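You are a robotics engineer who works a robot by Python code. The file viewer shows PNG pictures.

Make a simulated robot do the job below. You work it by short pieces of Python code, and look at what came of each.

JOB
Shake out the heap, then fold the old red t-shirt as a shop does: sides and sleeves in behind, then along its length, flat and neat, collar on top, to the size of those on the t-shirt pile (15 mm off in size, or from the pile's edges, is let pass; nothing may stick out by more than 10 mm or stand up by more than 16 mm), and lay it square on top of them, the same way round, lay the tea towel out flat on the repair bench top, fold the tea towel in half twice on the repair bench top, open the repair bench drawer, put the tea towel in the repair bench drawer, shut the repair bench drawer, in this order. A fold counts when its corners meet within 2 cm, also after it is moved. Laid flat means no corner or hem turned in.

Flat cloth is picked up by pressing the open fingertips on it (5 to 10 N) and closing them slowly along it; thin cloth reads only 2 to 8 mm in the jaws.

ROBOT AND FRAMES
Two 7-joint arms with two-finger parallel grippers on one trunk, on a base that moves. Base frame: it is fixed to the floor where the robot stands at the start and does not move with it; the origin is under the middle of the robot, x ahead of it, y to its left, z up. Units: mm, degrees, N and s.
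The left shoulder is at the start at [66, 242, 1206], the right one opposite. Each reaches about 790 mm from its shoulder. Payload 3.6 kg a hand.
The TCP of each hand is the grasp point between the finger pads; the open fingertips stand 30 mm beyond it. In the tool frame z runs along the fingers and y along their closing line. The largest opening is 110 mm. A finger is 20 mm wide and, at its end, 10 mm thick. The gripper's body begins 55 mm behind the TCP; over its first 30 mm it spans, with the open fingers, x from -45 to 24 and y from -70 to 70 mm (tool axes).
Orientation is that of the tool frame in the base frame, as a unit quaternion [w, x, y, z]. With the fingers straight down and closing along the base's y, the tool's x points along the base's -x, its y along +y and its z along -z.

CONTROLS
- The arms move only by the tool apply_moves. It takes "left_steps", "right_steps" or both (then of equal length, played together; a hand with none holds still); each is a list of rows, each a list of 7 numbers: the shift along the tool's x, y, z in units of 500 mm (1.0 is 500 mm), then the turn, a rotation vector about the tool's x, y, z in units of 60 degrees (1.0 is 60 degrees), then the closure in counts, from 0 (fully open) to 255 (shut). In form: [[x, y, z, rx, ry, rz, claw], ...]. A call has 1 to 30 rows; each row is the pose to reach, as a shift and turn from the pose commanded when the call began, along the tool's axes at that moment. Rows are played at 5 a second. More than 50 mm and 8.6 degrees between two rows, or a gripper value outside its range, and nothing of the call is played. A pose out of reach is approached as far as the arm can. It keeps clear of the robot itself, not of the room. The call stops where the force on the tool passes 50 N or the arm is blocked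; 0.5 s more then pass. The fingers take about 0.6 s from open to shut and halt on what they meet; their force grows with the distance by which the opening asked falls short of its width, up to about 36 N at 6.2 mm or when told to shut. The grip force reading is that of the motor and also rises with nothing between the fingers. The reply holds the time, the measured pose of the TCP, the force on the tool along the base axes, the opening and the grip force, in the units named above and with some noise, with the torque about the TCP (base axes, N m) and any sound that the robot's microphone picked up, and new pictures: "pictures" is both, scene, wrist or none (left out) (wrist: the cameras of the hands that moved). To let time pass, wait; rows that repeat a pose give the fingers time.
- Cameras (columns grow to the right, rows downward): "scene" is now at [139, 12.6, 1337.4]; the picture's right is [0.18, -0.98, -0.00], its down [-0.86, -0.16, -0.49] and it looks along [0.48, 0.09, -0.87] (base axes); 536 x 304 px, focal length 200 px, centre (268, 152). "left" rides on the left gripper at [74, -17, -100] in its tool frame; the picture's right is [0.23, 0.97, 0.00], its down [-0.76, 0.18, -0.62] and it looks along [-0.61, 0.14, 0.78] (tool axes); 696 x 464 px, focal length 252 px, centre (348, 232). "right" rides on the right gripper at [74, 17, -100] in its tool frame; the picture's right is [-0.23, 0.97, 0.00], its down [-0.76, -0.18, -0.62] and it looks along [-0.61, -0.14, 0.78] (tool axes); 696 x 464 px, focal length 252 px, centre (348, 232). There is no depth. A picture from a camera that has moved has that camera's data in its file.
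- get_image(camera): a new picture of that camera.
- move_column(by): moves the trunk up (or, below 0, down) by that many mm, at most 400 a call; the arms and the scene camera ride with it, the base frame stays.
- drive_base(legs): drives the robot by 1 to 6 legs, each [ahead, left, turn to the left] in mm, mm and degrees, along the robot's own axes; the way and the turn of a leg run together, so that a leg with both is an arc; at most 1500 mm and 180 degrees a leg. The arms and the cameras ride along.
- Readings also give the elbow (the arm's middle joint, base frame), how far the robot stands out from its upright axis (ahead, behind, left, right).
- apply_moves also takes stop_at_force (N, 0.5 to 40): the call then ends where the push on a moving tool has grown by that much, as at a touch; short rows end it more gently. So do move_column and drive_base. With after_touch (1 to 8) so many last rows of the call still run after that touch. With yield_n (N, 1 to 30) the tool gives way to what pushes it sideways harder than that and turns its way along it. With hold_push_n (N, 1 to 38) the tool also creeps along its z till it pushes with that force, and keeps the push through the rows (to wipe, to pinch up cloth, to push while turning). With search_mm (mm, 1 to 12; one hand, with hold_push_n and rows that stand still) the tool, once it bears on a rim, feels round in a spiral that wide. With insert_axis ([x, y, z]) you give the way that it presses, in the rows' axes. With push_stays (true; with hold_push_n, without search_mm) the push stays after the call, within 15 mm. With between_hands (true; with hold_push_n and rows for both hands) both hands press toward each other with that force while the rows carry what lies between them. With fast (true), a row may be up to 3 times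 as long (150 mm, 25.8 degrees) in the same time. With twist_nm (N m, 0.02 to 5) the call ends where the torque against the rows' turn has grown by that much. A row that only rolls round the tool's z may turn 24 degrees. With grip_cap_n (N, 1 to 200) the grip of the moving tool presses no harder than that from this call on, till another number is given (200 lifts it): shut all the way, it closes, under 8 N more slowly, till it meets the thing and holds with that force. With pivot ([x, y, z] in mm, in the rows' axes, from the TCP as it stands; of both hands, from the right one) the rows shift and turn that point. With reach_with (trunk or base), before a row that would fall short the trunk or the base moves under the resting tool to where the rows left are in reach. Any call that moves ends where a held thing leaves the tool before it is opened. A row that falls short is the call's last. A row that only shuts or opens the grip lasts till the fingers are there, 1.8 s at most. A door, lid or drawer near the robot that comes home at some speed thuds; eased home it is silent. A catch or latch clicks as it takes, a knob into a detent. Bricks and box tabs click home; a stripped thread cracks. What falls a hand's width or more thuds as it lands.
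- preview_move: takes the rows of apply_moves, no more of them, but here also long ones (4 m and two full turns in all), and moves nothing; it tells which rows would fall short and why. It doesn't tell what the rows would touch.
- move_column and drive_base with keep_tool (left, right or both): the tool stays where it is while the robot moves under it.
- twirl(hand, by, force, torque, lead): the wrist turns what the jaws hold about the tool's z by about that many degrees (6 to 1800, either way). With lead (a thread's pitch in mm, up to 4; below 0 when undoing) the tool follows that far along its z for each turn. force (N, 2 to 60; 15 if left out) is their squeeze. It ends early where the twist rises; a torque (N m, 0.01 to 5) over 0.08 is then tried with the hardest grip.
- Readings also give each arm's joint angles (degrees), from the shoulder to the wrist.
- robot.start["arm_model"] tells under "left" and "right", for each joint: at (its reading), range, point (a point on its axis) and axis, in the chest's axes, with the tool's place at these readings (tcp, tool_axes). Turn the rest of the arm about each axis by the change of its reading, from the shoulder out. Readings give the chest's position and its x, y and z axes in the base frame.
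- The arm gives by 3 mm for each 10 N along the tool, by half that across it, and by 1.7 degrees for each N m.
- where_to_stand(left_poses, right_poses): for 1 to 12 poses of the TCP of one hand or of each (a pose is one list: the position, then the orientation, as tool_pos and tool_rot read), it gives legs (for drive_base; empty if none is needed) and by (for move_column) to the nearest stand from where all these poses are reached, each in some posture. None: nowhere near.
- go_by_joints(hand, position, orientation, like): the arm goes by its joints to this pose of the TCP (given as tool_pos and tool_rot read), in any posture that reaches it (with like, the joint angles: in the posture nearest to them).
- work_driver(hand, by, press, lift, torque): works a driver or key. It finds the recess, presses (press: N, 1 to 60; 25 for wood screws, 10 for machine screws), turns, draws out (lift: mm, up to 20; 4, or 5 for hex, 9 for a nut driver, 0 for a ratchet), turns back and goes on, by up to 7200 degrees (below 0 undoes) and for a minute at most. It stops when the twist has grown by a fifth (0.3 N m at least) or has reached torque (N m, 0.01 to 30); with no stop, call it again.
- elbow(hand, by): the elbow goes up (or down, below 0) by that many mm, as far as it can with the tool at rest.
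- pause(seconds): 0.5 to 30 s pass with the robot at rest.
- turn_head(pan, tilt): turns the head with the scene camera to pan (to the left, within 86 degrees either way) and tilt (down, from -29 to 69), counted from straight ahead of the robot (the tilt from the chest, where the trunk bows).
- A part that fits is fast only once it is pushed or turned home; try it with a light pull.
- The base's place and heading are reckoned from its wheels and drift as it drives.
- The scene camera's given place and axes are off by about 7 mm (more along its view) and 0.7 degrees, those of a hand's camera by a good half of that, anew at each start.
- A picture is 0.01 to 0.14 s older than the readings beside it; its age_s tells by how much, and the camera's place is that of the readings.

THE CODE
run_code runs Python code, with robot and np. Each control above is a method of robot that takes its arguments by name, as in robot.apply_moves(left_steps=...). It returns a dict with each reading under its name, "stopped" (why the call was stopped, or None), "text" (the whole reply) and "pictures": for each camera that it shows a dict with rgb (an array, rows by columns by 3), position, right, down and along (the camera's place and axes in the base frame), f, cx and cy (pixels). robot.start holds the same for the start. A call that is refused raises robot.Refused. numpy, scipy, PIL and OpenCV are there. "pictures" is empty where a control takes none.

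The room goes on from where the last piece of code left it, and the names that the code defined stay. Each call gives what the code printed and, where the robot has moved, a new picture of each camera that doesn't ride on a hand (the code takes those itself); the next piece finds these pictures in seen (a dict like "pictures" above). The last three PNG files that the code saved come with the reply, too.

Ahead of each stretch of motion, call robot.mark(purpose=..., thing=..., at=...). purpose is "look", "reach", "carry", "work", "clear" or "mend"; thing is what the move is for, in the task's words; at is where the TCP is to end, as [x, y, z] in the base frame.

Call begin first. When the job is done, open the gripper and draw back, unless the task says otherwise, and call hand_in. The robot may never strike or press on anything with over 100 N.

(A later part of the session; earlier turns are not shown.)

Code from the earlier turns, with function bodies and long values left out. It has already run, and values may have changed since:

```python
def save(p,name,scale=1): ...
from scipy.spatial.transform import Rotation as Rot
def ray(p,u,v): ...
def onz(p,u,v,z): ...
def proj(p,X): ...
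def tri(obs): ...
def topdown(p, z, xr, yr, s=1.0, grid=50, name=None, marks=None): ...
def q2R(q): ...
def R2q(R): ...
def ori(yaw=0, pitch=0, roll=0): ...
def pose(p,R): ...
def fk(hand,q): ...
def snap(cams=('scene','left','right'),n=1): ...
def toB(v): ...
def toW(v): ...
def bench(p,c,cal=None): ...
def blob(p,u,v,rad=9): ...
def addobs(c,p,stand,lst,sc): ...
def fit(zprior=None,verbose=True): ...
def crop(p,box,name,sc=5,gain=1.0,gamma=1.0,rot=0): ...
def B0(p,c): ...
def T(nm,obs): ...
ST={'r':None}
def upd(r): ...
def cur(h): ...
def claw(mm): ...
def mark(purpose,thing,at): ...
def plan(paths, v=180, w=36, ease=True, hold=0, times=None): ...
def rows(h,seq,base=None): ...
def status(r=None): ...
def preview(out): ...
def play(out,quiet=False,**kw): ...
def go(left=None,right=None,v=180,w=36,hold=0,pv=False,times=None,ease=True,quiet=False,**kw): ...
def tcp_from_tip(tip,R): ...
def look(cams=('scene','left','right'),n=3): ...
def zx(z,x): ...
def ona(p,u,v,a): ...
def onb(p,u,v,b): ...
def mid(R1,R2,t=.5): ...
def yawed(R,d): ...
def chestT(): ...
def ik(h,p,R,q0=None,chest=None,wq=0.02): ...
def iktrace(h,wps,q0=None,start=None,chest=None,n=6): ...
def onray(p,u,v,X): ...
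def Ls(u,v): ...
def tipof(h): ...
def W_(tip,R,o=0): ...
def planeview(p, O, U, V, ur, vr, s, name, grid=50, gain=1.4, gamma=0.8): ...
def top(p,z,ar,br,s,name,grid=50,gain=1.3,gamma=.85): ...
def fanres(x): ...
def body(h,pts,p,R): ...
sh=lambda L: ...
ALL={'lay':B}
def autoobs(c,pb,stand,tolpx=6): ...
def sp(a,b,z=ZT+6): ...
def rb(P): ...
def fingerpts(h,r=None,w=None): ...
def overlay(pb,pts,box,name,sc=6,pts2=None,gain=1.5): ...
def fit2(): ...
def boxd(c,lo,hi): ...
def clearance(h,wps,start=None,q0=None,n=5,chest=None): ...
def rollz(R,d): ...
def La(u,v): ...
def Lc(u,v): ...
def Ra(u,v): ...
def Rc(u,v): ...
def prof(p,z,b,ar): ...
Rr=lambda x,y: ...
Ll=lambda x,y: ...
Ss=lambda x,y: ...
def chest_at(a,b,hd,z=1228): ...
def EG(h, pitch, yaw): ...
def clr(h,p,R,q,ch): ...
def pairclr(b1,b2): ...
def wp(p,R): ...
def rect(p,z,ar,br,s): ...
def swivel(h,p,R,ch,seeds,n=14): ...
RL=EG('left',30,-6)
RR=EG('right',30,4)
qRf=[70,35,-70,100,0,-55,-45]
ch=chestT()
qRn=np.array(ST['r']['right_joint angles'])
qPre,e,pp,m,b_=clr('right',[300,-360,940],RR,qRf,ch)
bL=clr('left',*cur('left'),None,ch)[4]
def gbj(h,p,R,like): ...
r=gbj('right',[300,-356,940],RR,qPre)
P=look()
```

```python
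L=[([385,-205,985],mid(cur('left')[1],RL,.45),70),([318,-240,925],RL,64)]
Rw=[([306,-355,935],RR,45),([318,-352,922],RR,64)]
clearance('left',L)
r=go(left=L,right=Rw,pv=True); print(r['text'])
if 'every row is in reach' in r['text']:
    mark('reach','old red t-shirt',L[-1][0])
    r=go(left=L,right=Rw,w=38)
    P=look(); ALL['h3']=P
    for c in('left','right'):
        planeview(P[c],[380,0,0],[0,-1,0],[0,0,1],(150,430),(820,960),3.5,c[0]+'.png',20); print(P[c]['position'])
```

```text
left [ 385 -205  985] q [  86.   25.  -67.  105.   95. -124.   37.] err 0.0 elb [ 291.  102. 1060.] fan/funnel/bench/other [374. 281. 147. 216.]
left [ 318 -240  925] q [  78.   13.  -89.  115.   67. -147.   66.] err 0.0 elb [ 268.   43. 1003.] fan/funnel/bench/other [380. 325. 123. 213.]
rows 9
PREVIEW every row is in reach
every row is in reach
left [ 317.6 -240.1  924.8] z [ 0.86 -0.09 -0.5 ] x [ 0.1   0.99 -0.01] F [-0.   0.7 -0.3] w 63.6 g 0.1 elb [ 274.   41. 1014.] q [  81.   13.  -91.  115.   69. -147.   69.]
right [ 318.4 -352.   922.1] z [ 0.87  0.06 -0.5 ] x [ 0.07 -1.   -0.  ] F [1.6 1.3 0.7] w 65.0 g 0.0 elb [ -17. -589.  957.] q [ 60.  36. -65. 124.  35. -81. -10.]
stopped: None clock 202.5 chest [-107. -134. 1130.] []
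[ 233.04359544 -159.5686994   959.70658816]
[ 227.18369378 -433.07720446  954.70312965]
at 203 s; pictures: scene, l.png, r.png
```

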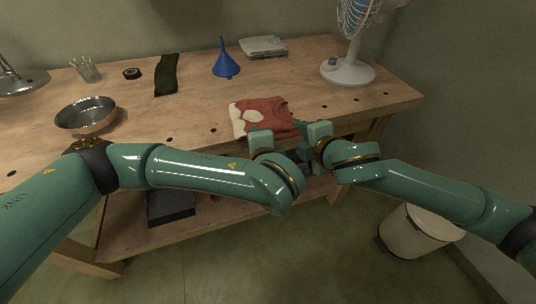

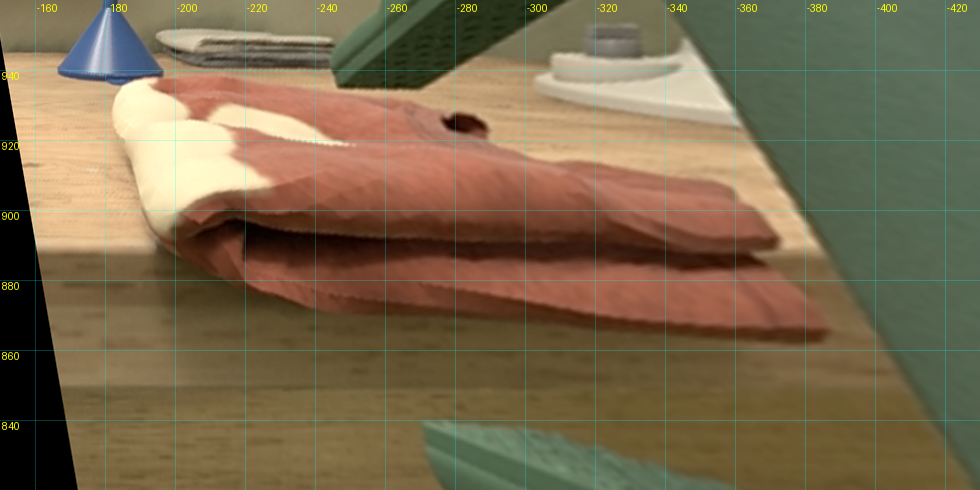

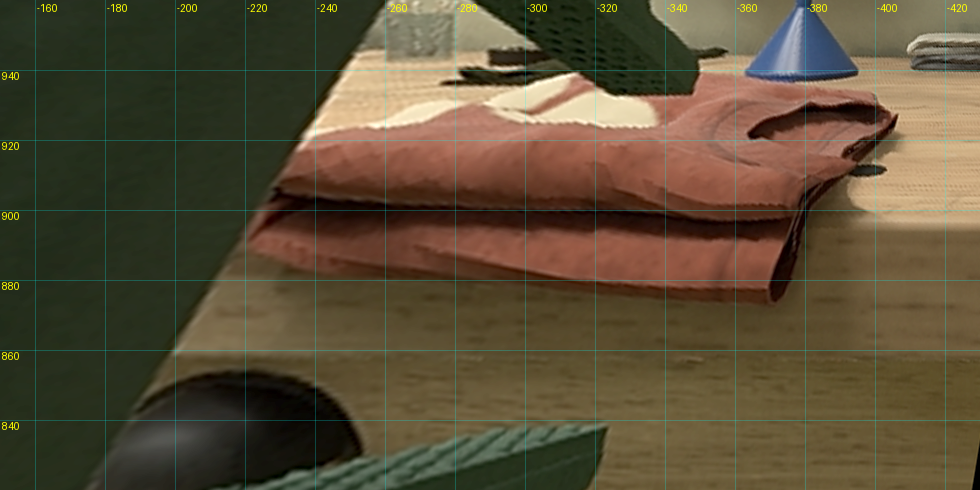

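```python
def yup(R):
    y=R.apply([0,1,0]); return y if y[2]>0 else -y
def LC(c,R,o,oc='same'): # waypoint from the lower pad's tip corner
    return (np.array(c,float)-30*R.apply([0,0,1])+o/2*yup(R),R,o if oc=='same' else oc)
def lowc(h):
    p,R=cur(h); return p+30*R.apply([0,0,1])-ST['r'][h+'_gripper_width']/2*yup(R)
RL1=EG('left',15,-7); RR1=EG('right',15,5)
L=[LC([360,-245,860],RL1,70),LC([395,-246,858],RL1,70)]; Rw=[LC([360,-350,865],RR1,70),LC([395,-349,864],RR1,70)]
clearance('left',L); clearance('right',Rw)
r=go(left=L,right=Rw,pv=True); print(r['text'])
if 'every row is in reach' in r['text']:
    mark('reach','old red t-shirt',L[-1][0])
    r=go(left=L,right=Rw,times=[.8,.8])
    print(lowc('left').round(1),lowc('right').round(1))
    P=look(); ALL['h4']=P
    crop(P['left'],(150,20,550,330),'l.png',2.5,1.4,.85,rot=-90); crop(P['right'],(150,20,550,330),'r.png',2.5,1.4,.85,rot=90)
```

```text
left [ 340. -243.  902.] q [  83.   12. -105.  109.   49. -139.   71.] err 0.0 elb [ 275.   36. 1019.] fan/funnel/bench/other [407. 341. 110. 223.]
left [ 375. -244.  900.] q [  88.   13. -109.  104.   46. -128.   67.] err 0.0 elb [ 283.   37. 1043.] fan/funnel/bench/other [389. 306.  76. 225.]
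right [ 340. -352.  907.] q [ 53.  36. -67. 117.   5. -61.  -7.] err 0.0 elb [ -38. -580.  932.] fan/funnel/bench/other [320. 356. 112. 485.]
right [ 375. -351.  906.] q [ 56.  32. -67. 109.   6. -57.  -9.] err 0.0 elb [ -14. -569.  936.] fan/funnel/bench/other [301. 323.  79. 473.]
rows 4
PREVIEW every row is in reach
every row is in reach
left [ 375.8 -243.7  899.5] z [ 0.96 -0.12 -0.26] x [0.13 0.99 0.01] F [ 0.1  0.7 -0.3] w 68.6 g 0.1 elb [ 282.   38. 1042.] q [  88.   13. -108.  104.   45. -127.   66.]
right [ 375.4 -351.   905.7] z [ 0.96  0.09 -0.26] x [ 0.09 -1.    0.  ] F [1.3 1.7 0.7] w 70.8 g 0.0 elb [ -15. -568.  936.] q [ 56.  32. -67. 109.   6. -57. -10.]
stopped: None clock 204.5 chest [-108. -134. 1131.] []
[ 395.6 -246.   858.5] [ 394.9 -349.4  863.6]
at 205 s; pictures: scene, l.png, r.png
```

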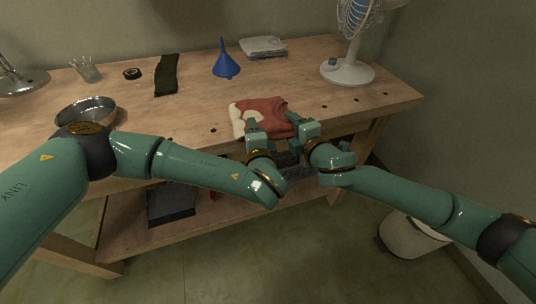

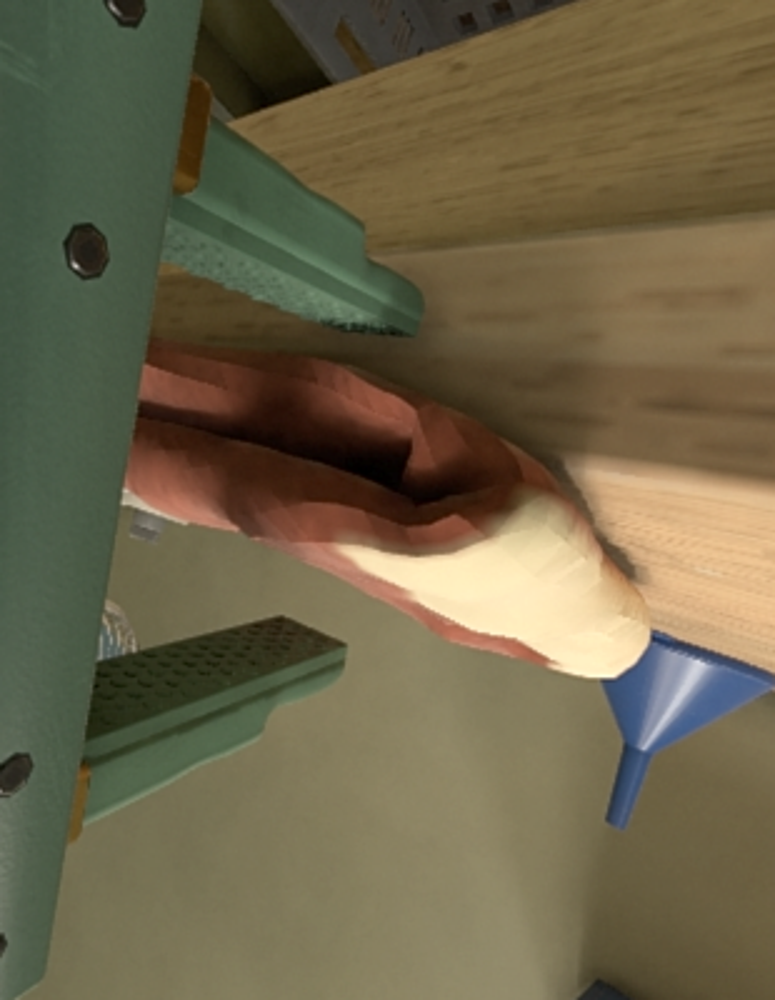

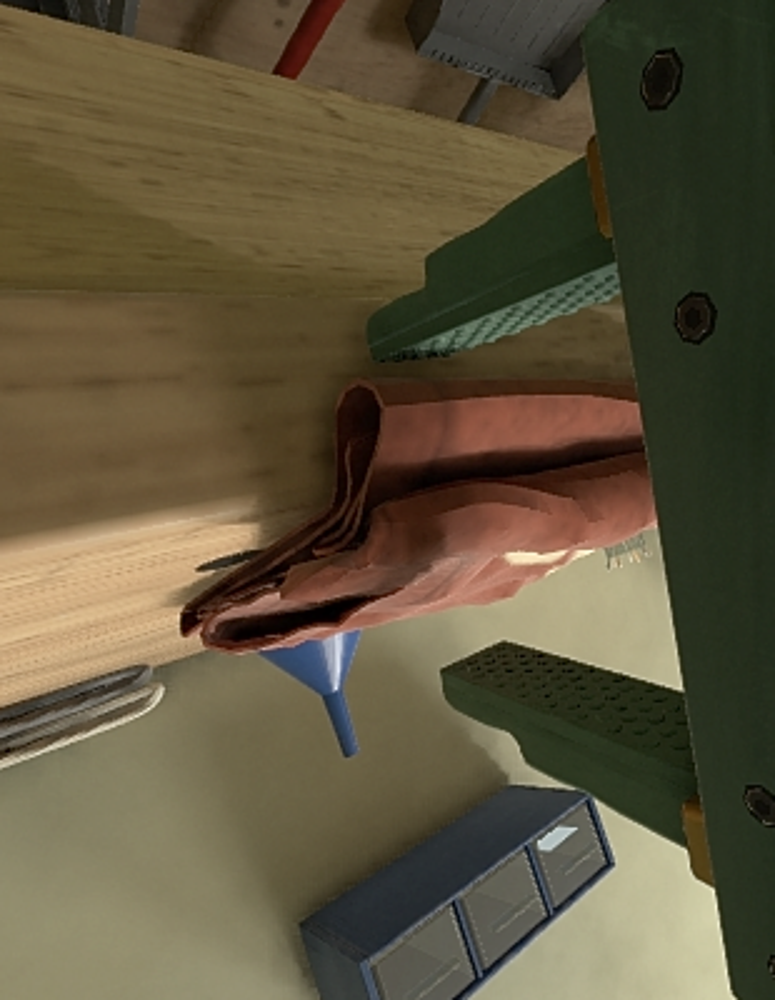

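```python
for c in('left','right'):
    planeview(P[c],[380,0,0],[0,-1,0],[0,0,1],(150,430),(820,960),3.5,c[0]+'.png',20); print(P[c]['position'])
```

```text
[ 287.7865699  -160.38898242  910.73983872]
[ 280.55928118 -434.40828597  912.84977889]
at 205 s; pictures: l.png, r.png
```

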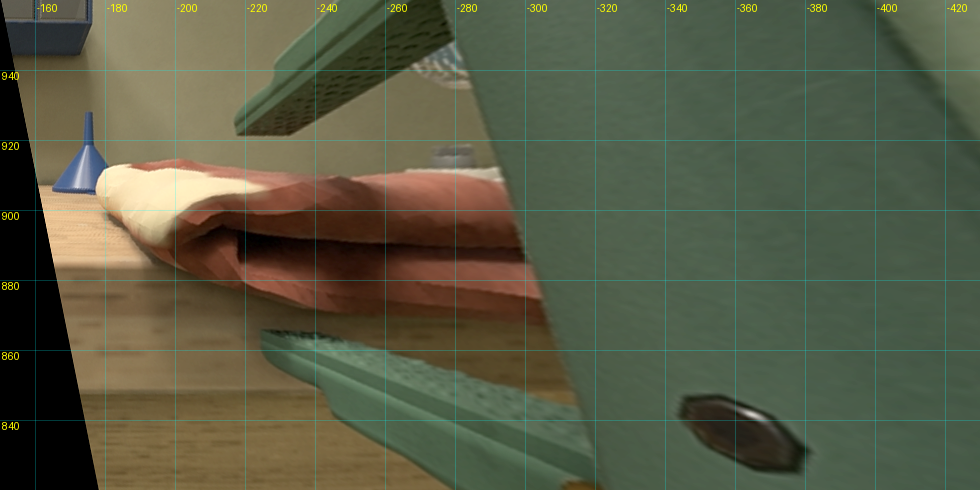

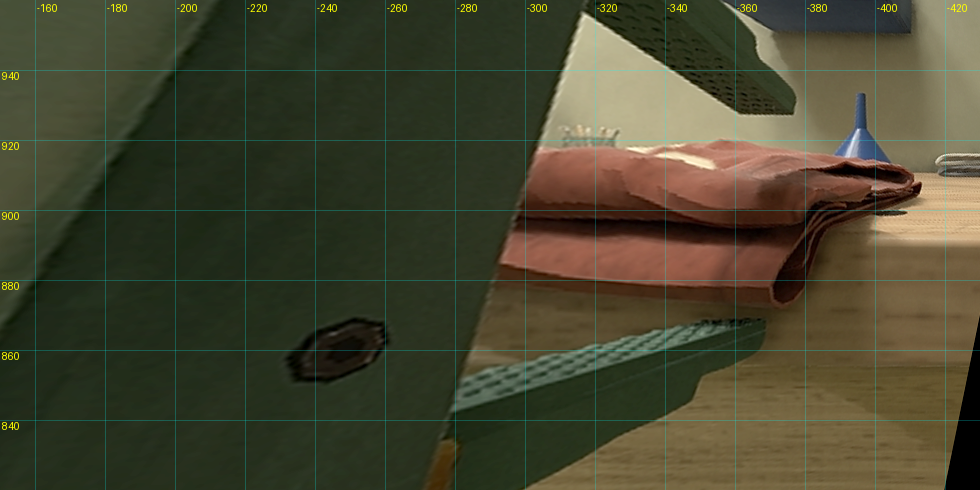

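```python
L=[LC([397,-246,872],RL1,56),LC([399.5,-246,882],RL1,44)]; Rw=[LC([399,-349,878],RR1,56),LC([403,-349,888],RR1,44)]
mark('reach','old red t-shirt',L[-1][0])
r=go(left=L,right=Rw,times=[.4,.4],quiet=True)
print(r['stopped'],lowc('left').round(1),lowc('right').round(1),toB(r['left_force']).round(1),toB(r['right_force']).round(1))
if not r['stopped']:
    r=play({h:[(*cur(h),255)]*2 for h in('left','right')})
P=look(); ALL['h5']=P
crop(P['left'],(150,20,550,330),'l.png',2.2,1.4,.85,rot=90); crop(P['right'],(150,20,550,330),'r.png',2.2,1.4,.85,rot=-90)
top(P['scene'],905,(320,600),(-440,-140),3,'s.png',grid=20)
```

```text
None [ 399.1 -245.8  881.4] [ 402.6 -348.9  887.9] [-0.   0.6 -0.5] [1.4 1.6 0.9]
left [ 376.  -243.2  910. ] z [ 0.96 -0.12 -0.26] x [ 0.12  0.99 -0.  ] F [-0.1  0.2 -0.4] w 7.1 g 21.5 elb [ 283.   41. 1044.] q [  88.   14. -107.  106.   46. -128.   66.]
right [ 379.4 -350.8  916.7] z [ 0.96  0.08 -0.26] x [ 0.09 -1.   -0.01] F [1.5 2.2 0.9] w 8.3 g 35.6 elb [ -10. -568.  939.] q [ 57.  32. -66. 109.   8. -58. -10.]
stopped: None clock 206.7 chest [-108. -134. 1131.] []
at 207 s; pictures: scene, l.png, r.png, s.png
```

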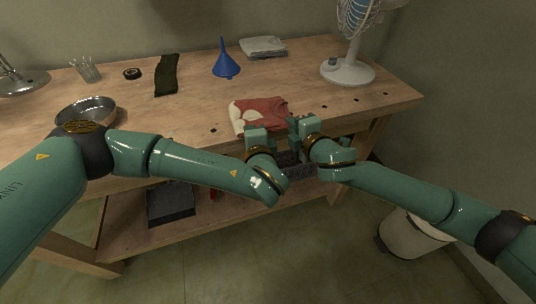

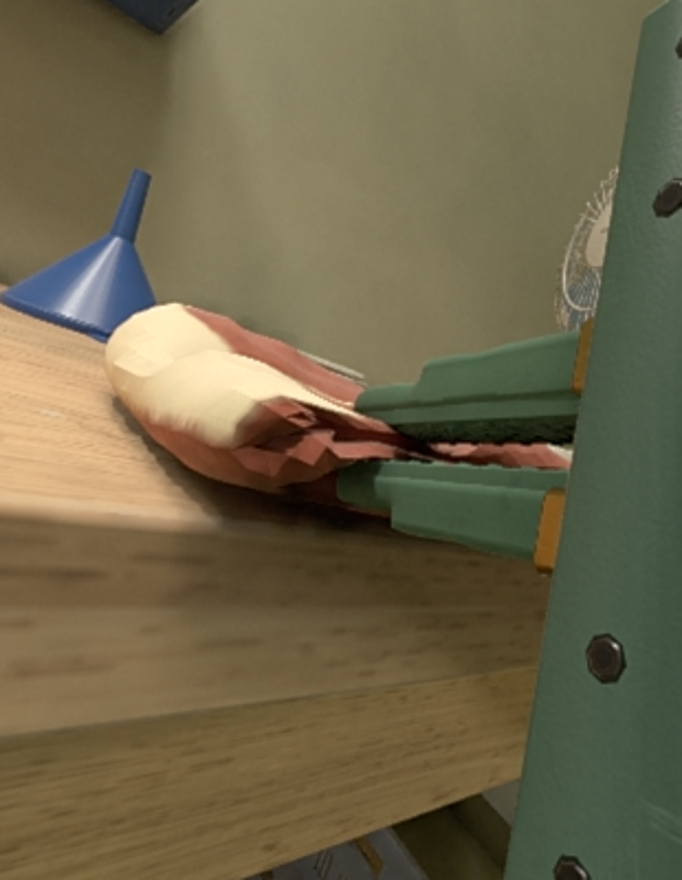

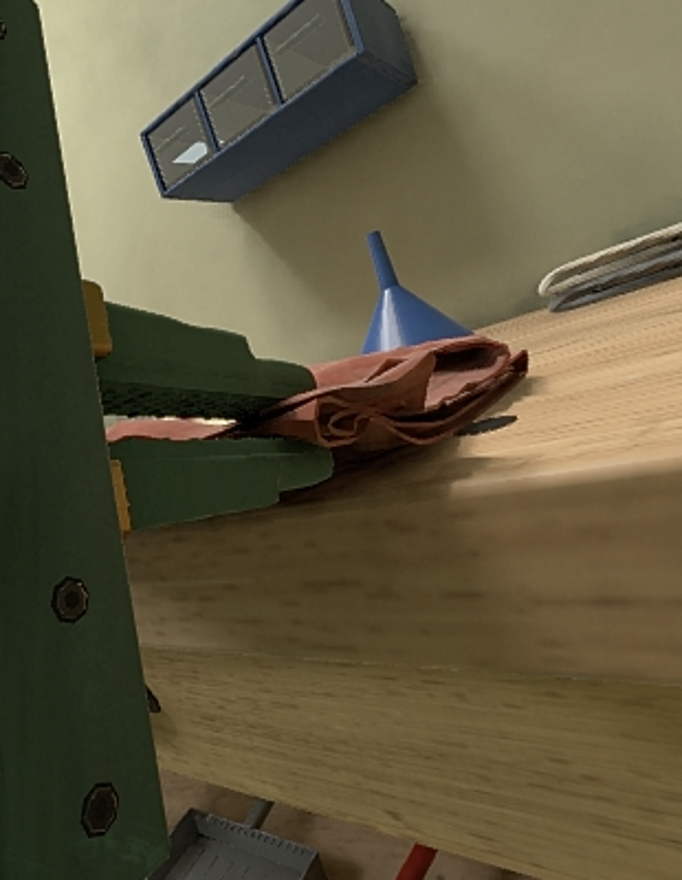

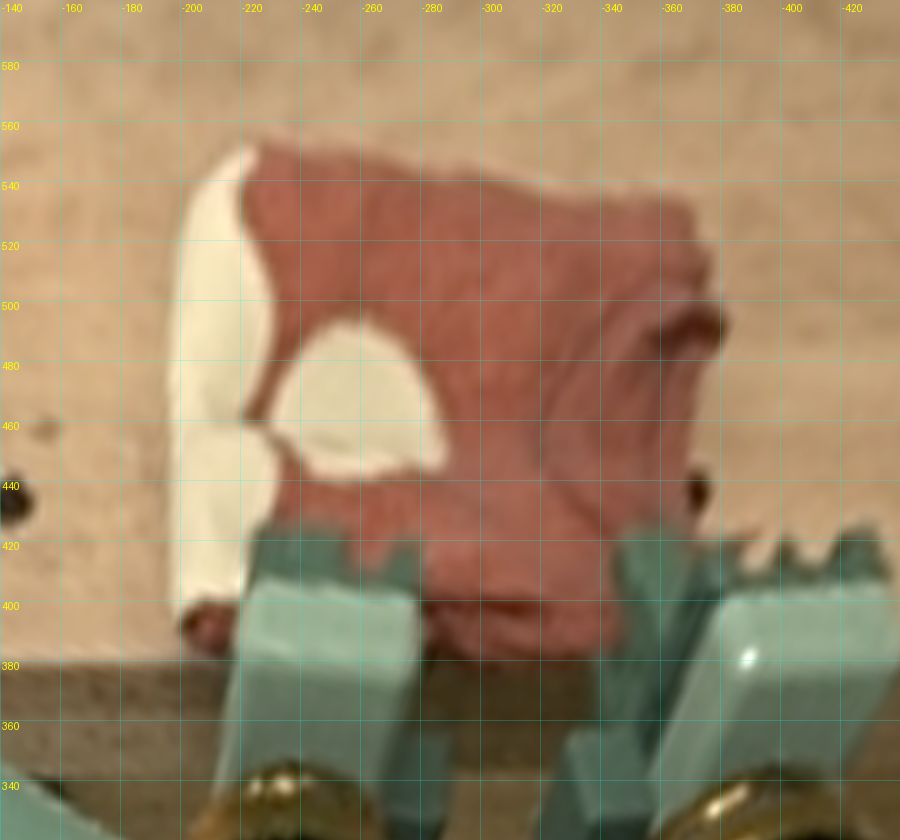

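```python
tL,tR=tipof('left'),tipof('right'); M0=(tL+tR)/2; dL,dR=tL-M0,tR-M0; RL0,RR0=cur('left')[1],cur('right')[1]; print(M0,dL)
def pair(M,pit,yaw=0,o=None):
    Y=Rot.from_euler('z',yaw,degrees=True); Q=Y*Rot.from_euler('y',pit-15,degrees=True)
    return W_(np.array(M)+Y.apply(dL),Q*RL0,o),W_(np.array(M)+Y.apply(dR),Q*RR0,o)
def go2(ws,**kw): return go(left=[w[0] for w in ws],right=[w[1] for w in ws],**kw)
ws=[pair([420,M0[1],945],19),pair([470,M0[1],1005],25),pair([540,M0[1]-15,1055],27),pair([590,M0[1]-30,1072],27)]
clearance('left',[w[0] for w in ws]); clearance('right',[w[1] for w in ws])
r=go2(ws,pv=True); print(r['text'])
if 'every row is in reach' in r['text']:
    mark('carry','old red t-shirt',ws[-1][1][0])
    r=go2(ws,v=130)
    P=look(); ALL['h6']=P
    crop(P['left'],(100,0,650,400),'l.png',1.8,1.4,.85,rot=90); crop(P['right'],(50,0,600,400),'r.png',1.8,1.4,.85,rot=-90)
    crop(P['scene'],(170,0,400,170),'s.png',4,1.3,.85)
```

```text
[ 406.48583689 -297.48955127  905.60152519] [-1.74481929 50.8057614  -3.36440483]
left [ 390. -243.  951.] q [  93.   16. -102.  108.   53. -125.   60.] err 0.0 elb [ 291.   51. 1075.] fan/funnel/bench/other [371. 296.  79. 226.]
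left [ 441. -243. 1014.] q [ 102.   19.  -96.  102.   60. -111.   44.] err 0.0 elb [ 297.   66. 1124.] fan/funnel/bench/other [338. 266.  76. 234.]
left [ 512. -258. 1065.] q [106.  16. -92.  84.  61. -95.  26.] err 0.0 elb [ 295.   50. 1151.] fan/funnel/bench/other [302. 235. 100. 256.]
left [ 562. -273. 1082.] q [107.  10. -92.  67.  59. -83.  13.] err 0.0 elb [ 289.   19. 1157.] fan/funnel/bench/other [281. 205. 144. 278.]
right [ 393. -351.  958.] q [ 65.  31. -66. 110.  23. -65. -13.] err 0.0 elb [  16. -571.  968.] fan/funnel/bench/other [281. 311.  78. 470.]
right [ 445. -351. 1021.] q [ 79.  24. -64.  98.  44. -70. -21.] err 0.0 elb [  67. -554. 1024.] fan/funnel/bench/other [221. 285.  77. 429.]
right [ 515. -366. 1072.] q [ 89.  16. -63.  75.  55. -63. -35.] err 0.0 elb [ 106. -519. 1074.] fan/funnel/bench/other [152. 264. 106. 352.]
right [ 565. -381. 1089.] q [ 95.   7. -63.  53.  61. -54. -51.] err 0.0 elb [ 128. -479. 1104.] fan/funnel/bench/other [112. 240. 150. 306.]
rows 8
PREVIEW every row is in reach
every row is in reach
left [ 562.3 -273.4 1083.2] z [ 0.88 -0.12 -0.45] x [ 0.12  0.99 -0.03] F [ 0.3 -0.9 -0.9] w 7.1 g 20.7 elb [ 289.   18. 1157.] q [107.  10. -91.  67.  58. -84.  13.]
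right [ 564.7 -379.8 1090. ] z [ 0.89  0.08 -0.45] x [ 0.08 -1.   -0.02] F [1.2 2.8 0.6] w 8.0 g 35.7 elb [ 128. -481. 1105.] q [ 95.   8. -63.  54.  61. -54. -50.]
stopped: None clock 209.4 chest [-108. -134. 1131.] []
at 211 s; pictures: scene, l.png, r.png, s.png
```

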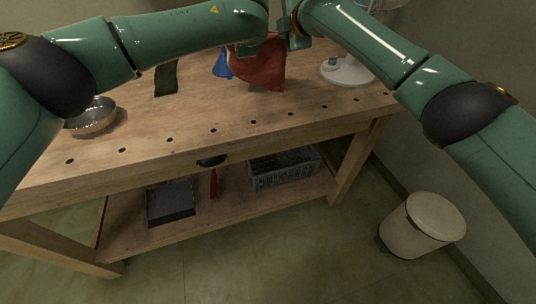

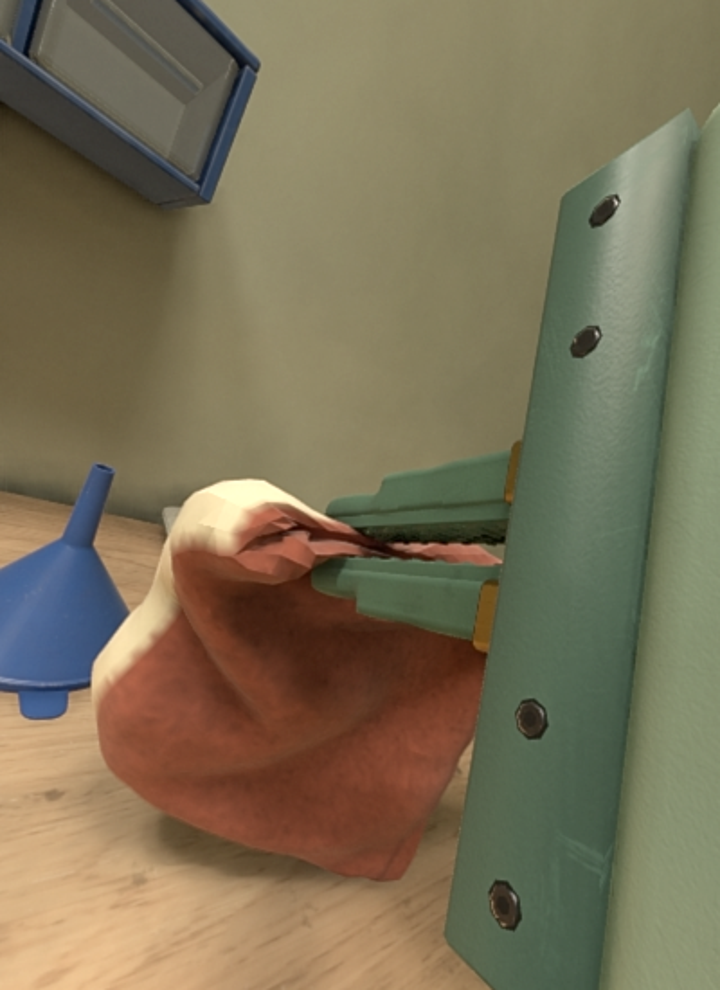

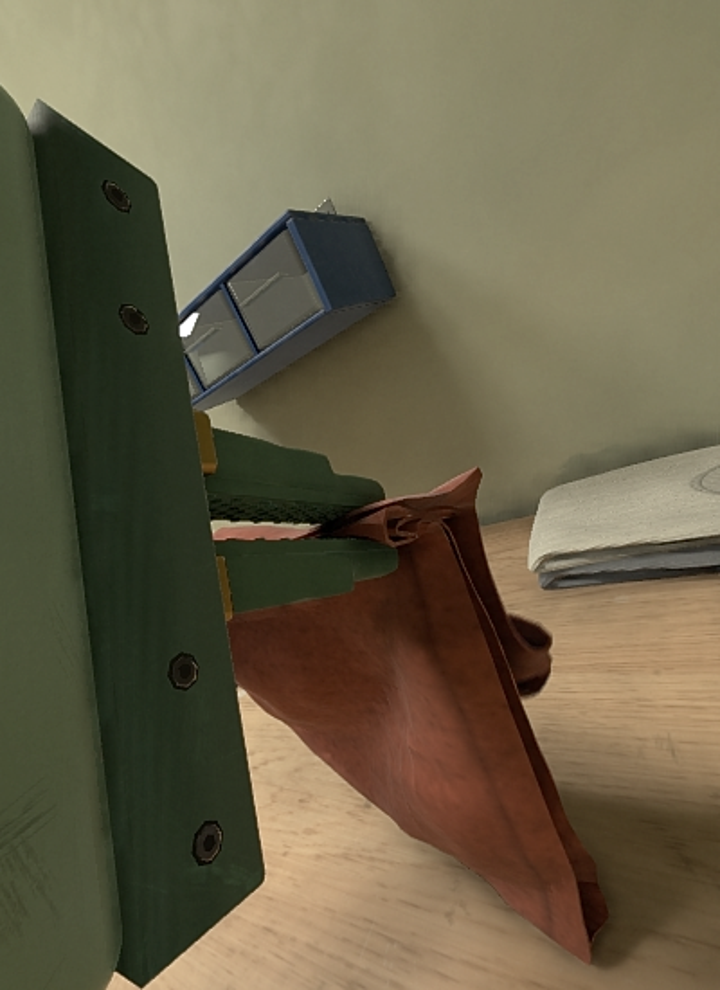

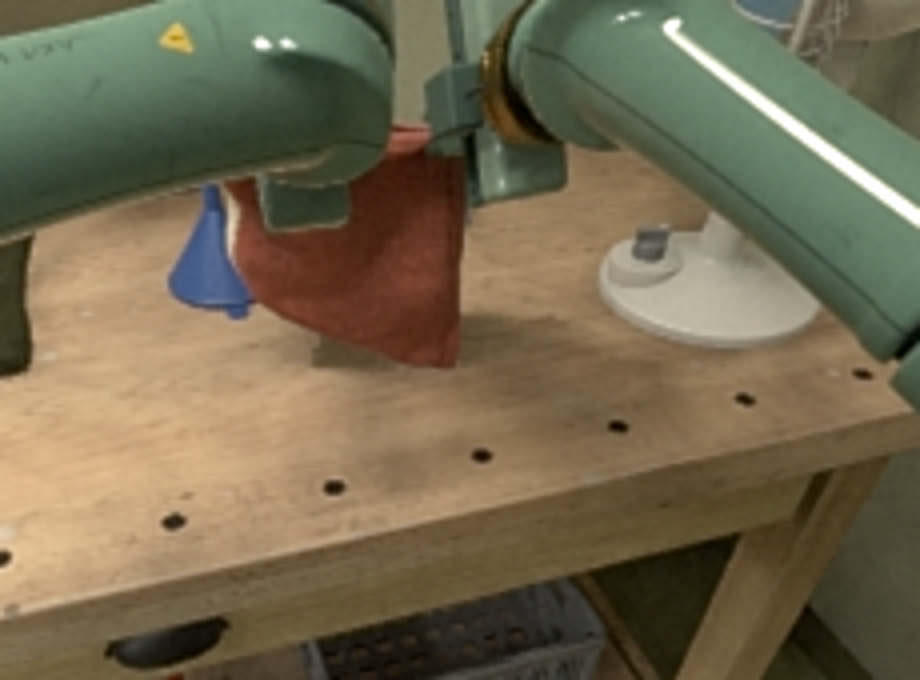

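```python
Ll=lambda x,y:(P['left'],(990-y)/1.8+100,x/1.8)
Rr=lambda x,y:(P['right'],y/1.8+50,(720-x)/1.8)
Ss=lambda x,y:(P['scene'],x/4+170,y/4)
T('hem far',[Ll(400,878),Rr(590,965),Ss(455,366)])
T('fold far',[Ll(105,765),Rr(236,690)])
T('fold far',[Ll(105,765),Ss(255,300)])
print('funnel rim/spout', T('spout',[Ll(103,466),(ALL['h4']['right'],*proj(ALL['h4']['right'],np.array([380,-396,933.])))]))
top(P['right'],920,(780,1040),(-600,-260),3,'r.png',grid=20)
planeview(P['right'],[845,0,0],[0,-1,0],[0,0,1],(280,580),(860,980),3.5,'r2.png',20); print(P['right']['position'])
crop(P['right'],(0,0,696,464),'r3.png',1.5,1.3,.85,rot=-90)
```

```text
hem far [ 571.  -396.4  895.4] [2.5, 5.4, 3.3]
fold far [ 595.9 -233.8  991. ] [8.3, 8.3]
fold far [ 616.  -242.5  955.5] [0.9, 0.9]
spout [ 778.9 -240.7 1012.8] [1.5, 1.5]
funnel rim/spout [ 778.9451427  -240.71730888 1012.84042468]
[ 473.12197246 -463.21171408 1115.1439132 ]
at 211 s; pictures: r.png, r2.png, r3.png
```

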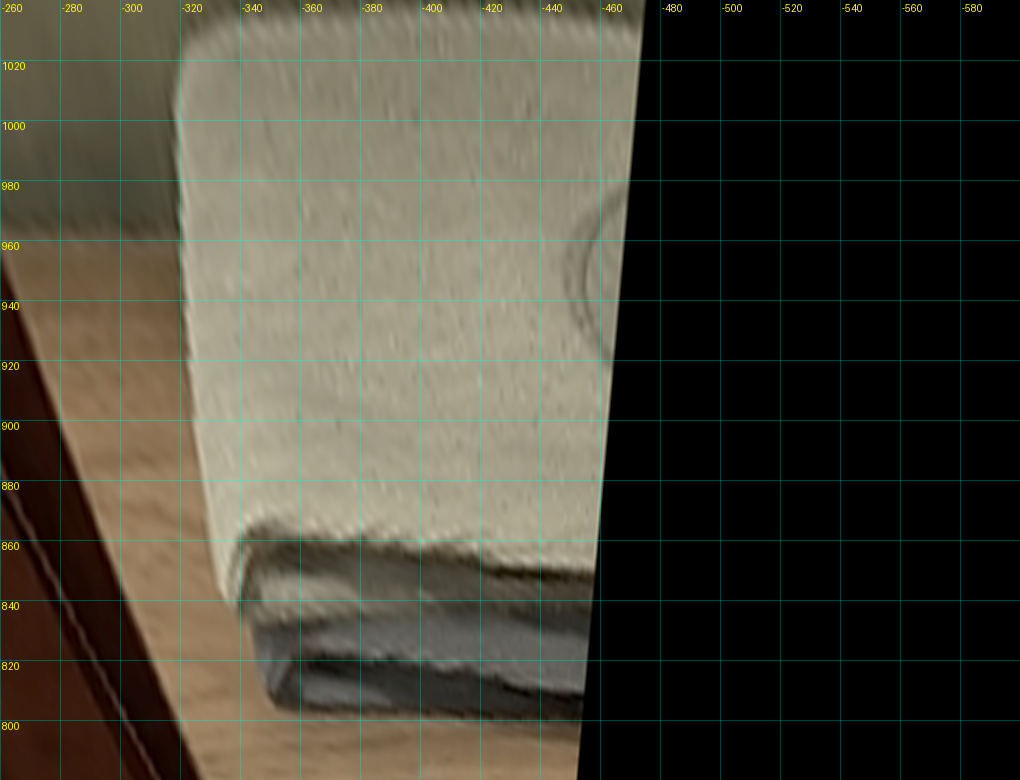

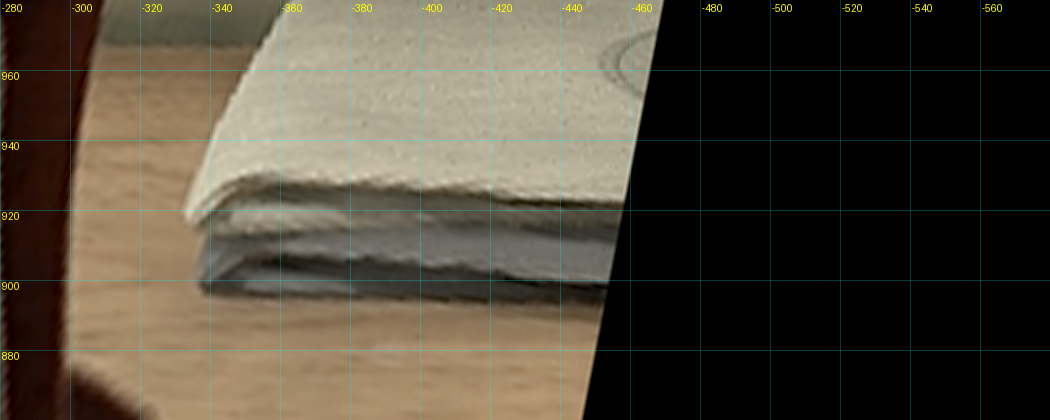

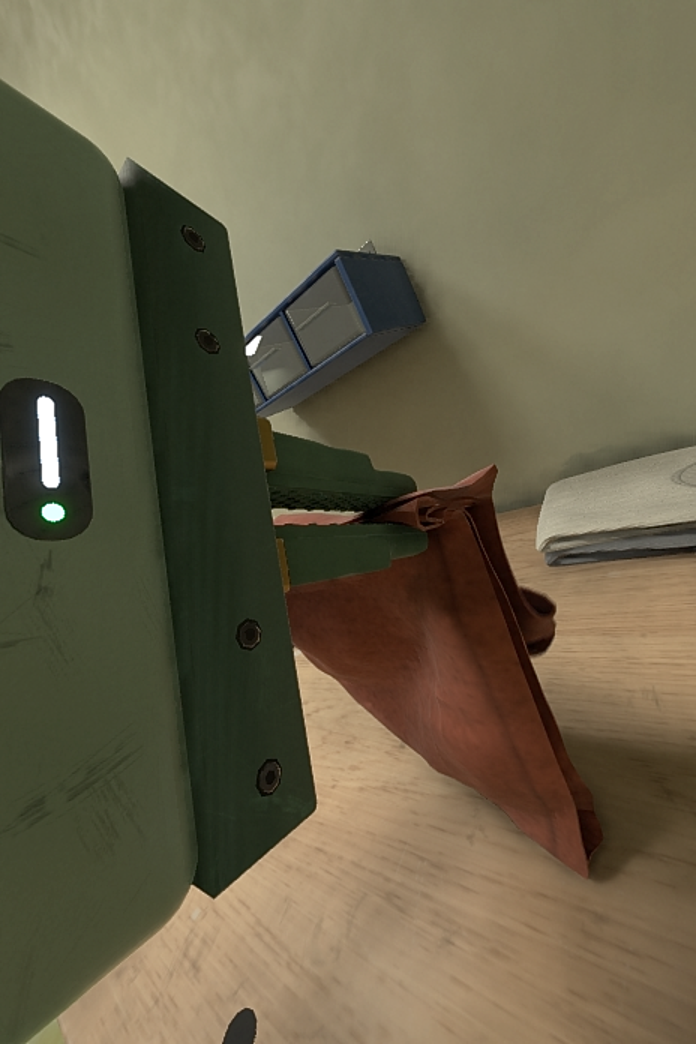

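```python
planeview(P['scene'],[590,0,0],[0,-1,0],[0,0,1],(180,460),(860,1120),3,'s.png',20)
planeview(P['left'],[590,0,0],[0,-1,0],[0,0,1],(180,460),(860,1120),3,'l.png',20)
crop(P['right'],(280,40,610,220),'r.png',4,1.7,.8,rot=-90)
```

```text
at 211 s; pictures: s.png, l.png, r.png
```

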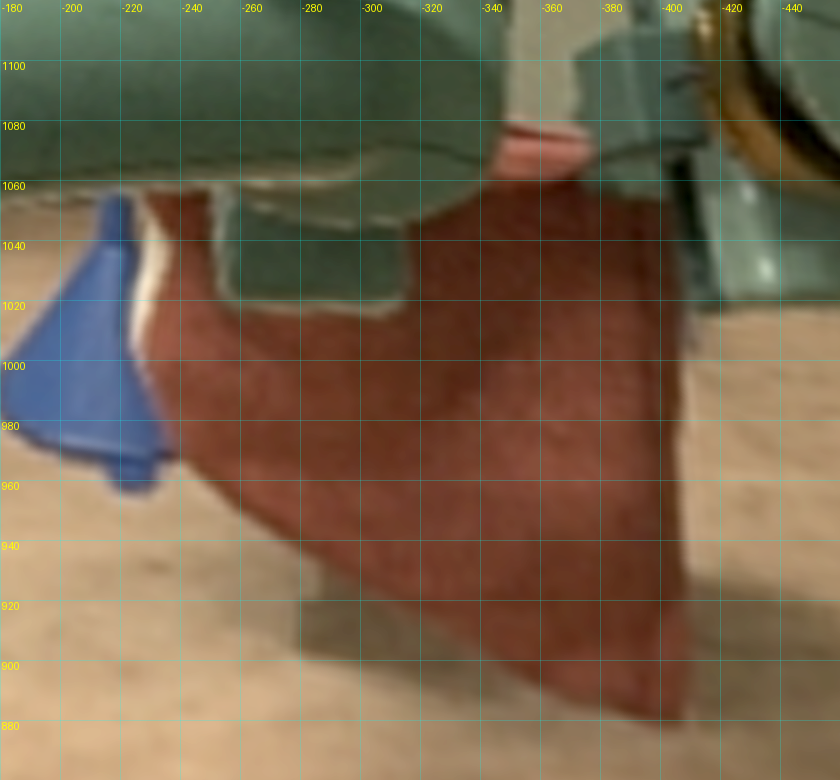

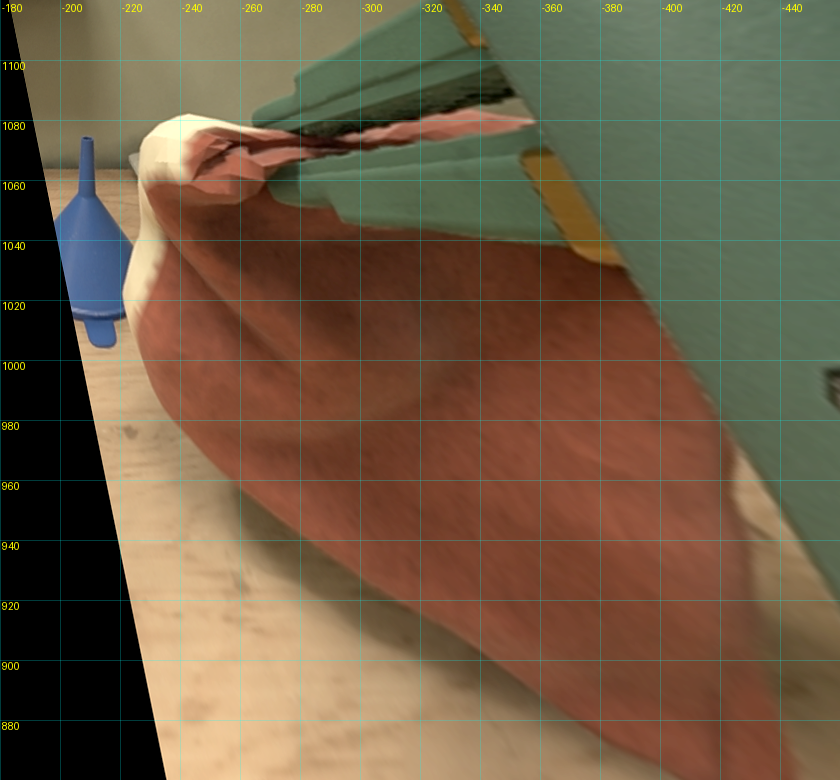

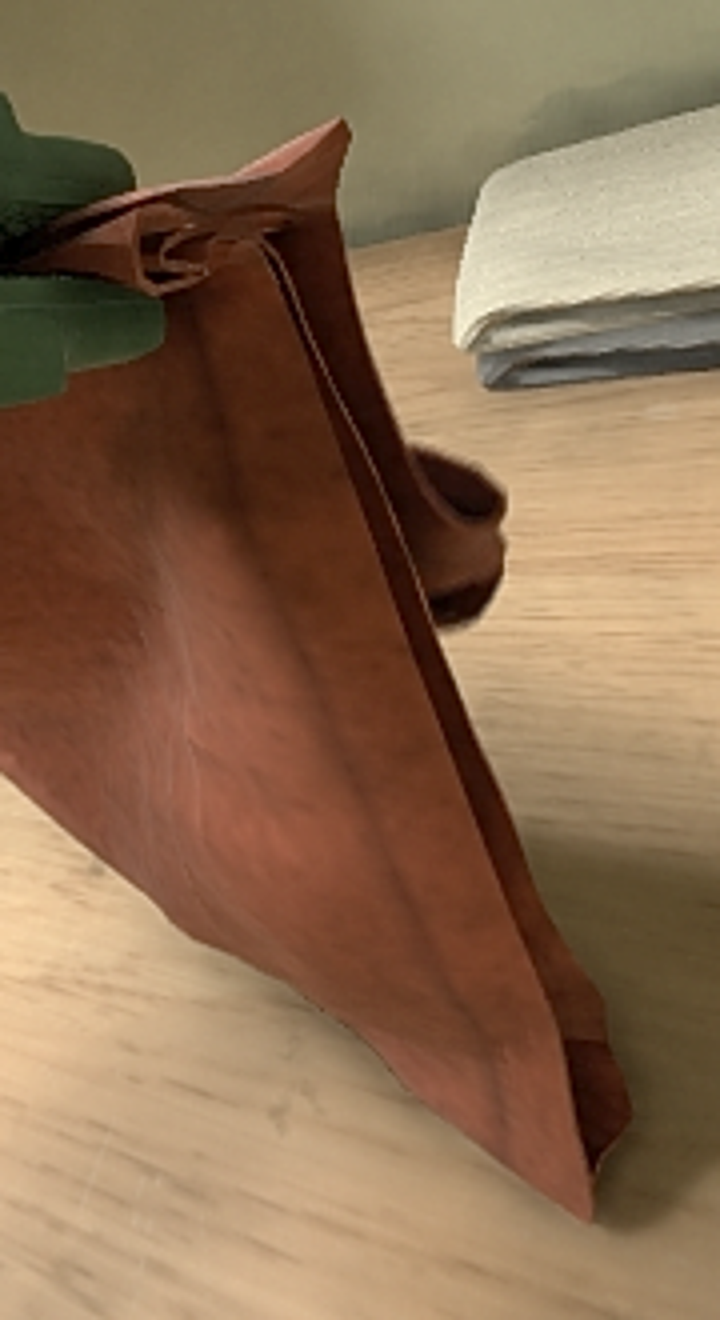

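```python
def basepose(r=None):
    x,y,h=(r or ST['r'])['robot x, y, heading']; p=toB([x,y,0]); return p[0],p[1],h-7.5
def after_legs(legs,st=None):
    a,b,h=st or basepose()
    for ah,le,tu in legs:
        th=np.radians(tu); k=1 if abs(th)<1e-6 else 2*np.sin(th/2)/th
        d=k*Rot.from_euler('z',h+tu/2,degrees=True).apply([ah,le,0]); a+=d[0]; b+=d[1]; h+=tu
    return np.round([a,b,h],1)
print(np.round(basepose(),1))
for a in(880,920,950,980,1000,1020,1040,1060):
    r=robot.where_to_stand(left_poses=[wp([a,-300,960],EG('left',35,0))],right_poses=[wp([a,-500,960],EG('right',35,0))])
    print(a,r.get('legs'),r.get('by'),after_legs(r['legs']) if r.get('legs') else None)
for a in(950,980,1000,1020,1040,1060,1080):
    r=robot.where_to_stand(right_poses=[wp([a,-400,960],EG('right',45,0))])
    print('R',a,r.get('legs'),r.get('by'),after_legs(r['legs']) if r.get('legs') else None)
```

```text
[-177.2 -114.1  -18.3]
880 [[375.0, -150.0, 0.0], [0.0, 0.0, 15.0]] -100.0 [ 131.7 -374.3   -3.3]
920 [[375.0, -150.0, 0.0], [0.0, 0.0, 15.0]] -100.0 [ 131.7 -374.3   -3.3]
950 [[375.0, -150.0, 0.0], [0.0, 0.0, 15.0]] -100.0 [ 131.7 -374.3   -3.3]
980 None None None
1000 None None None
1020 None None None
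1040 None None None
1060 None None None
R 950 [[300.0, 75.0, 0.0], [0.0, 0.0, 60.0]] 0.0 [ 131.2 -137.1   41.7]
R 980 [[375.0, 0.0, 0.0], [0.0, 0.0, 60.0]] 0.0 [ 178.8 -231.9   41.7]
R 1000 [[375.0, 0.0, 0.0], [0.0, 0.0, 60.0]] 0.0 [ 178.8 -231.9   41.7]
R 1020 [[375.0, 0.0, 0.0], [0.0, 0.0, 60.0]] 0.0 [ 178.8 -231.9   41.7]
R 1040 [[375.0, -75.0, 0.0], [0.0, 0.0, 60.0]] -100.0 [ 155.3 -303.1   41.7]
R 1060 [[375.0, -75.0, 0.0], [0.0, 0.0, 60.0]] -100.0 [ 155.3 -303.1   41.7]
R 1080 [[450.0, -225.0, 0.0], [0.0, 0.0, 90.0]] -100.0 [ 179.4 -469.1   71.7]
at 211 s; pictures: scene
```

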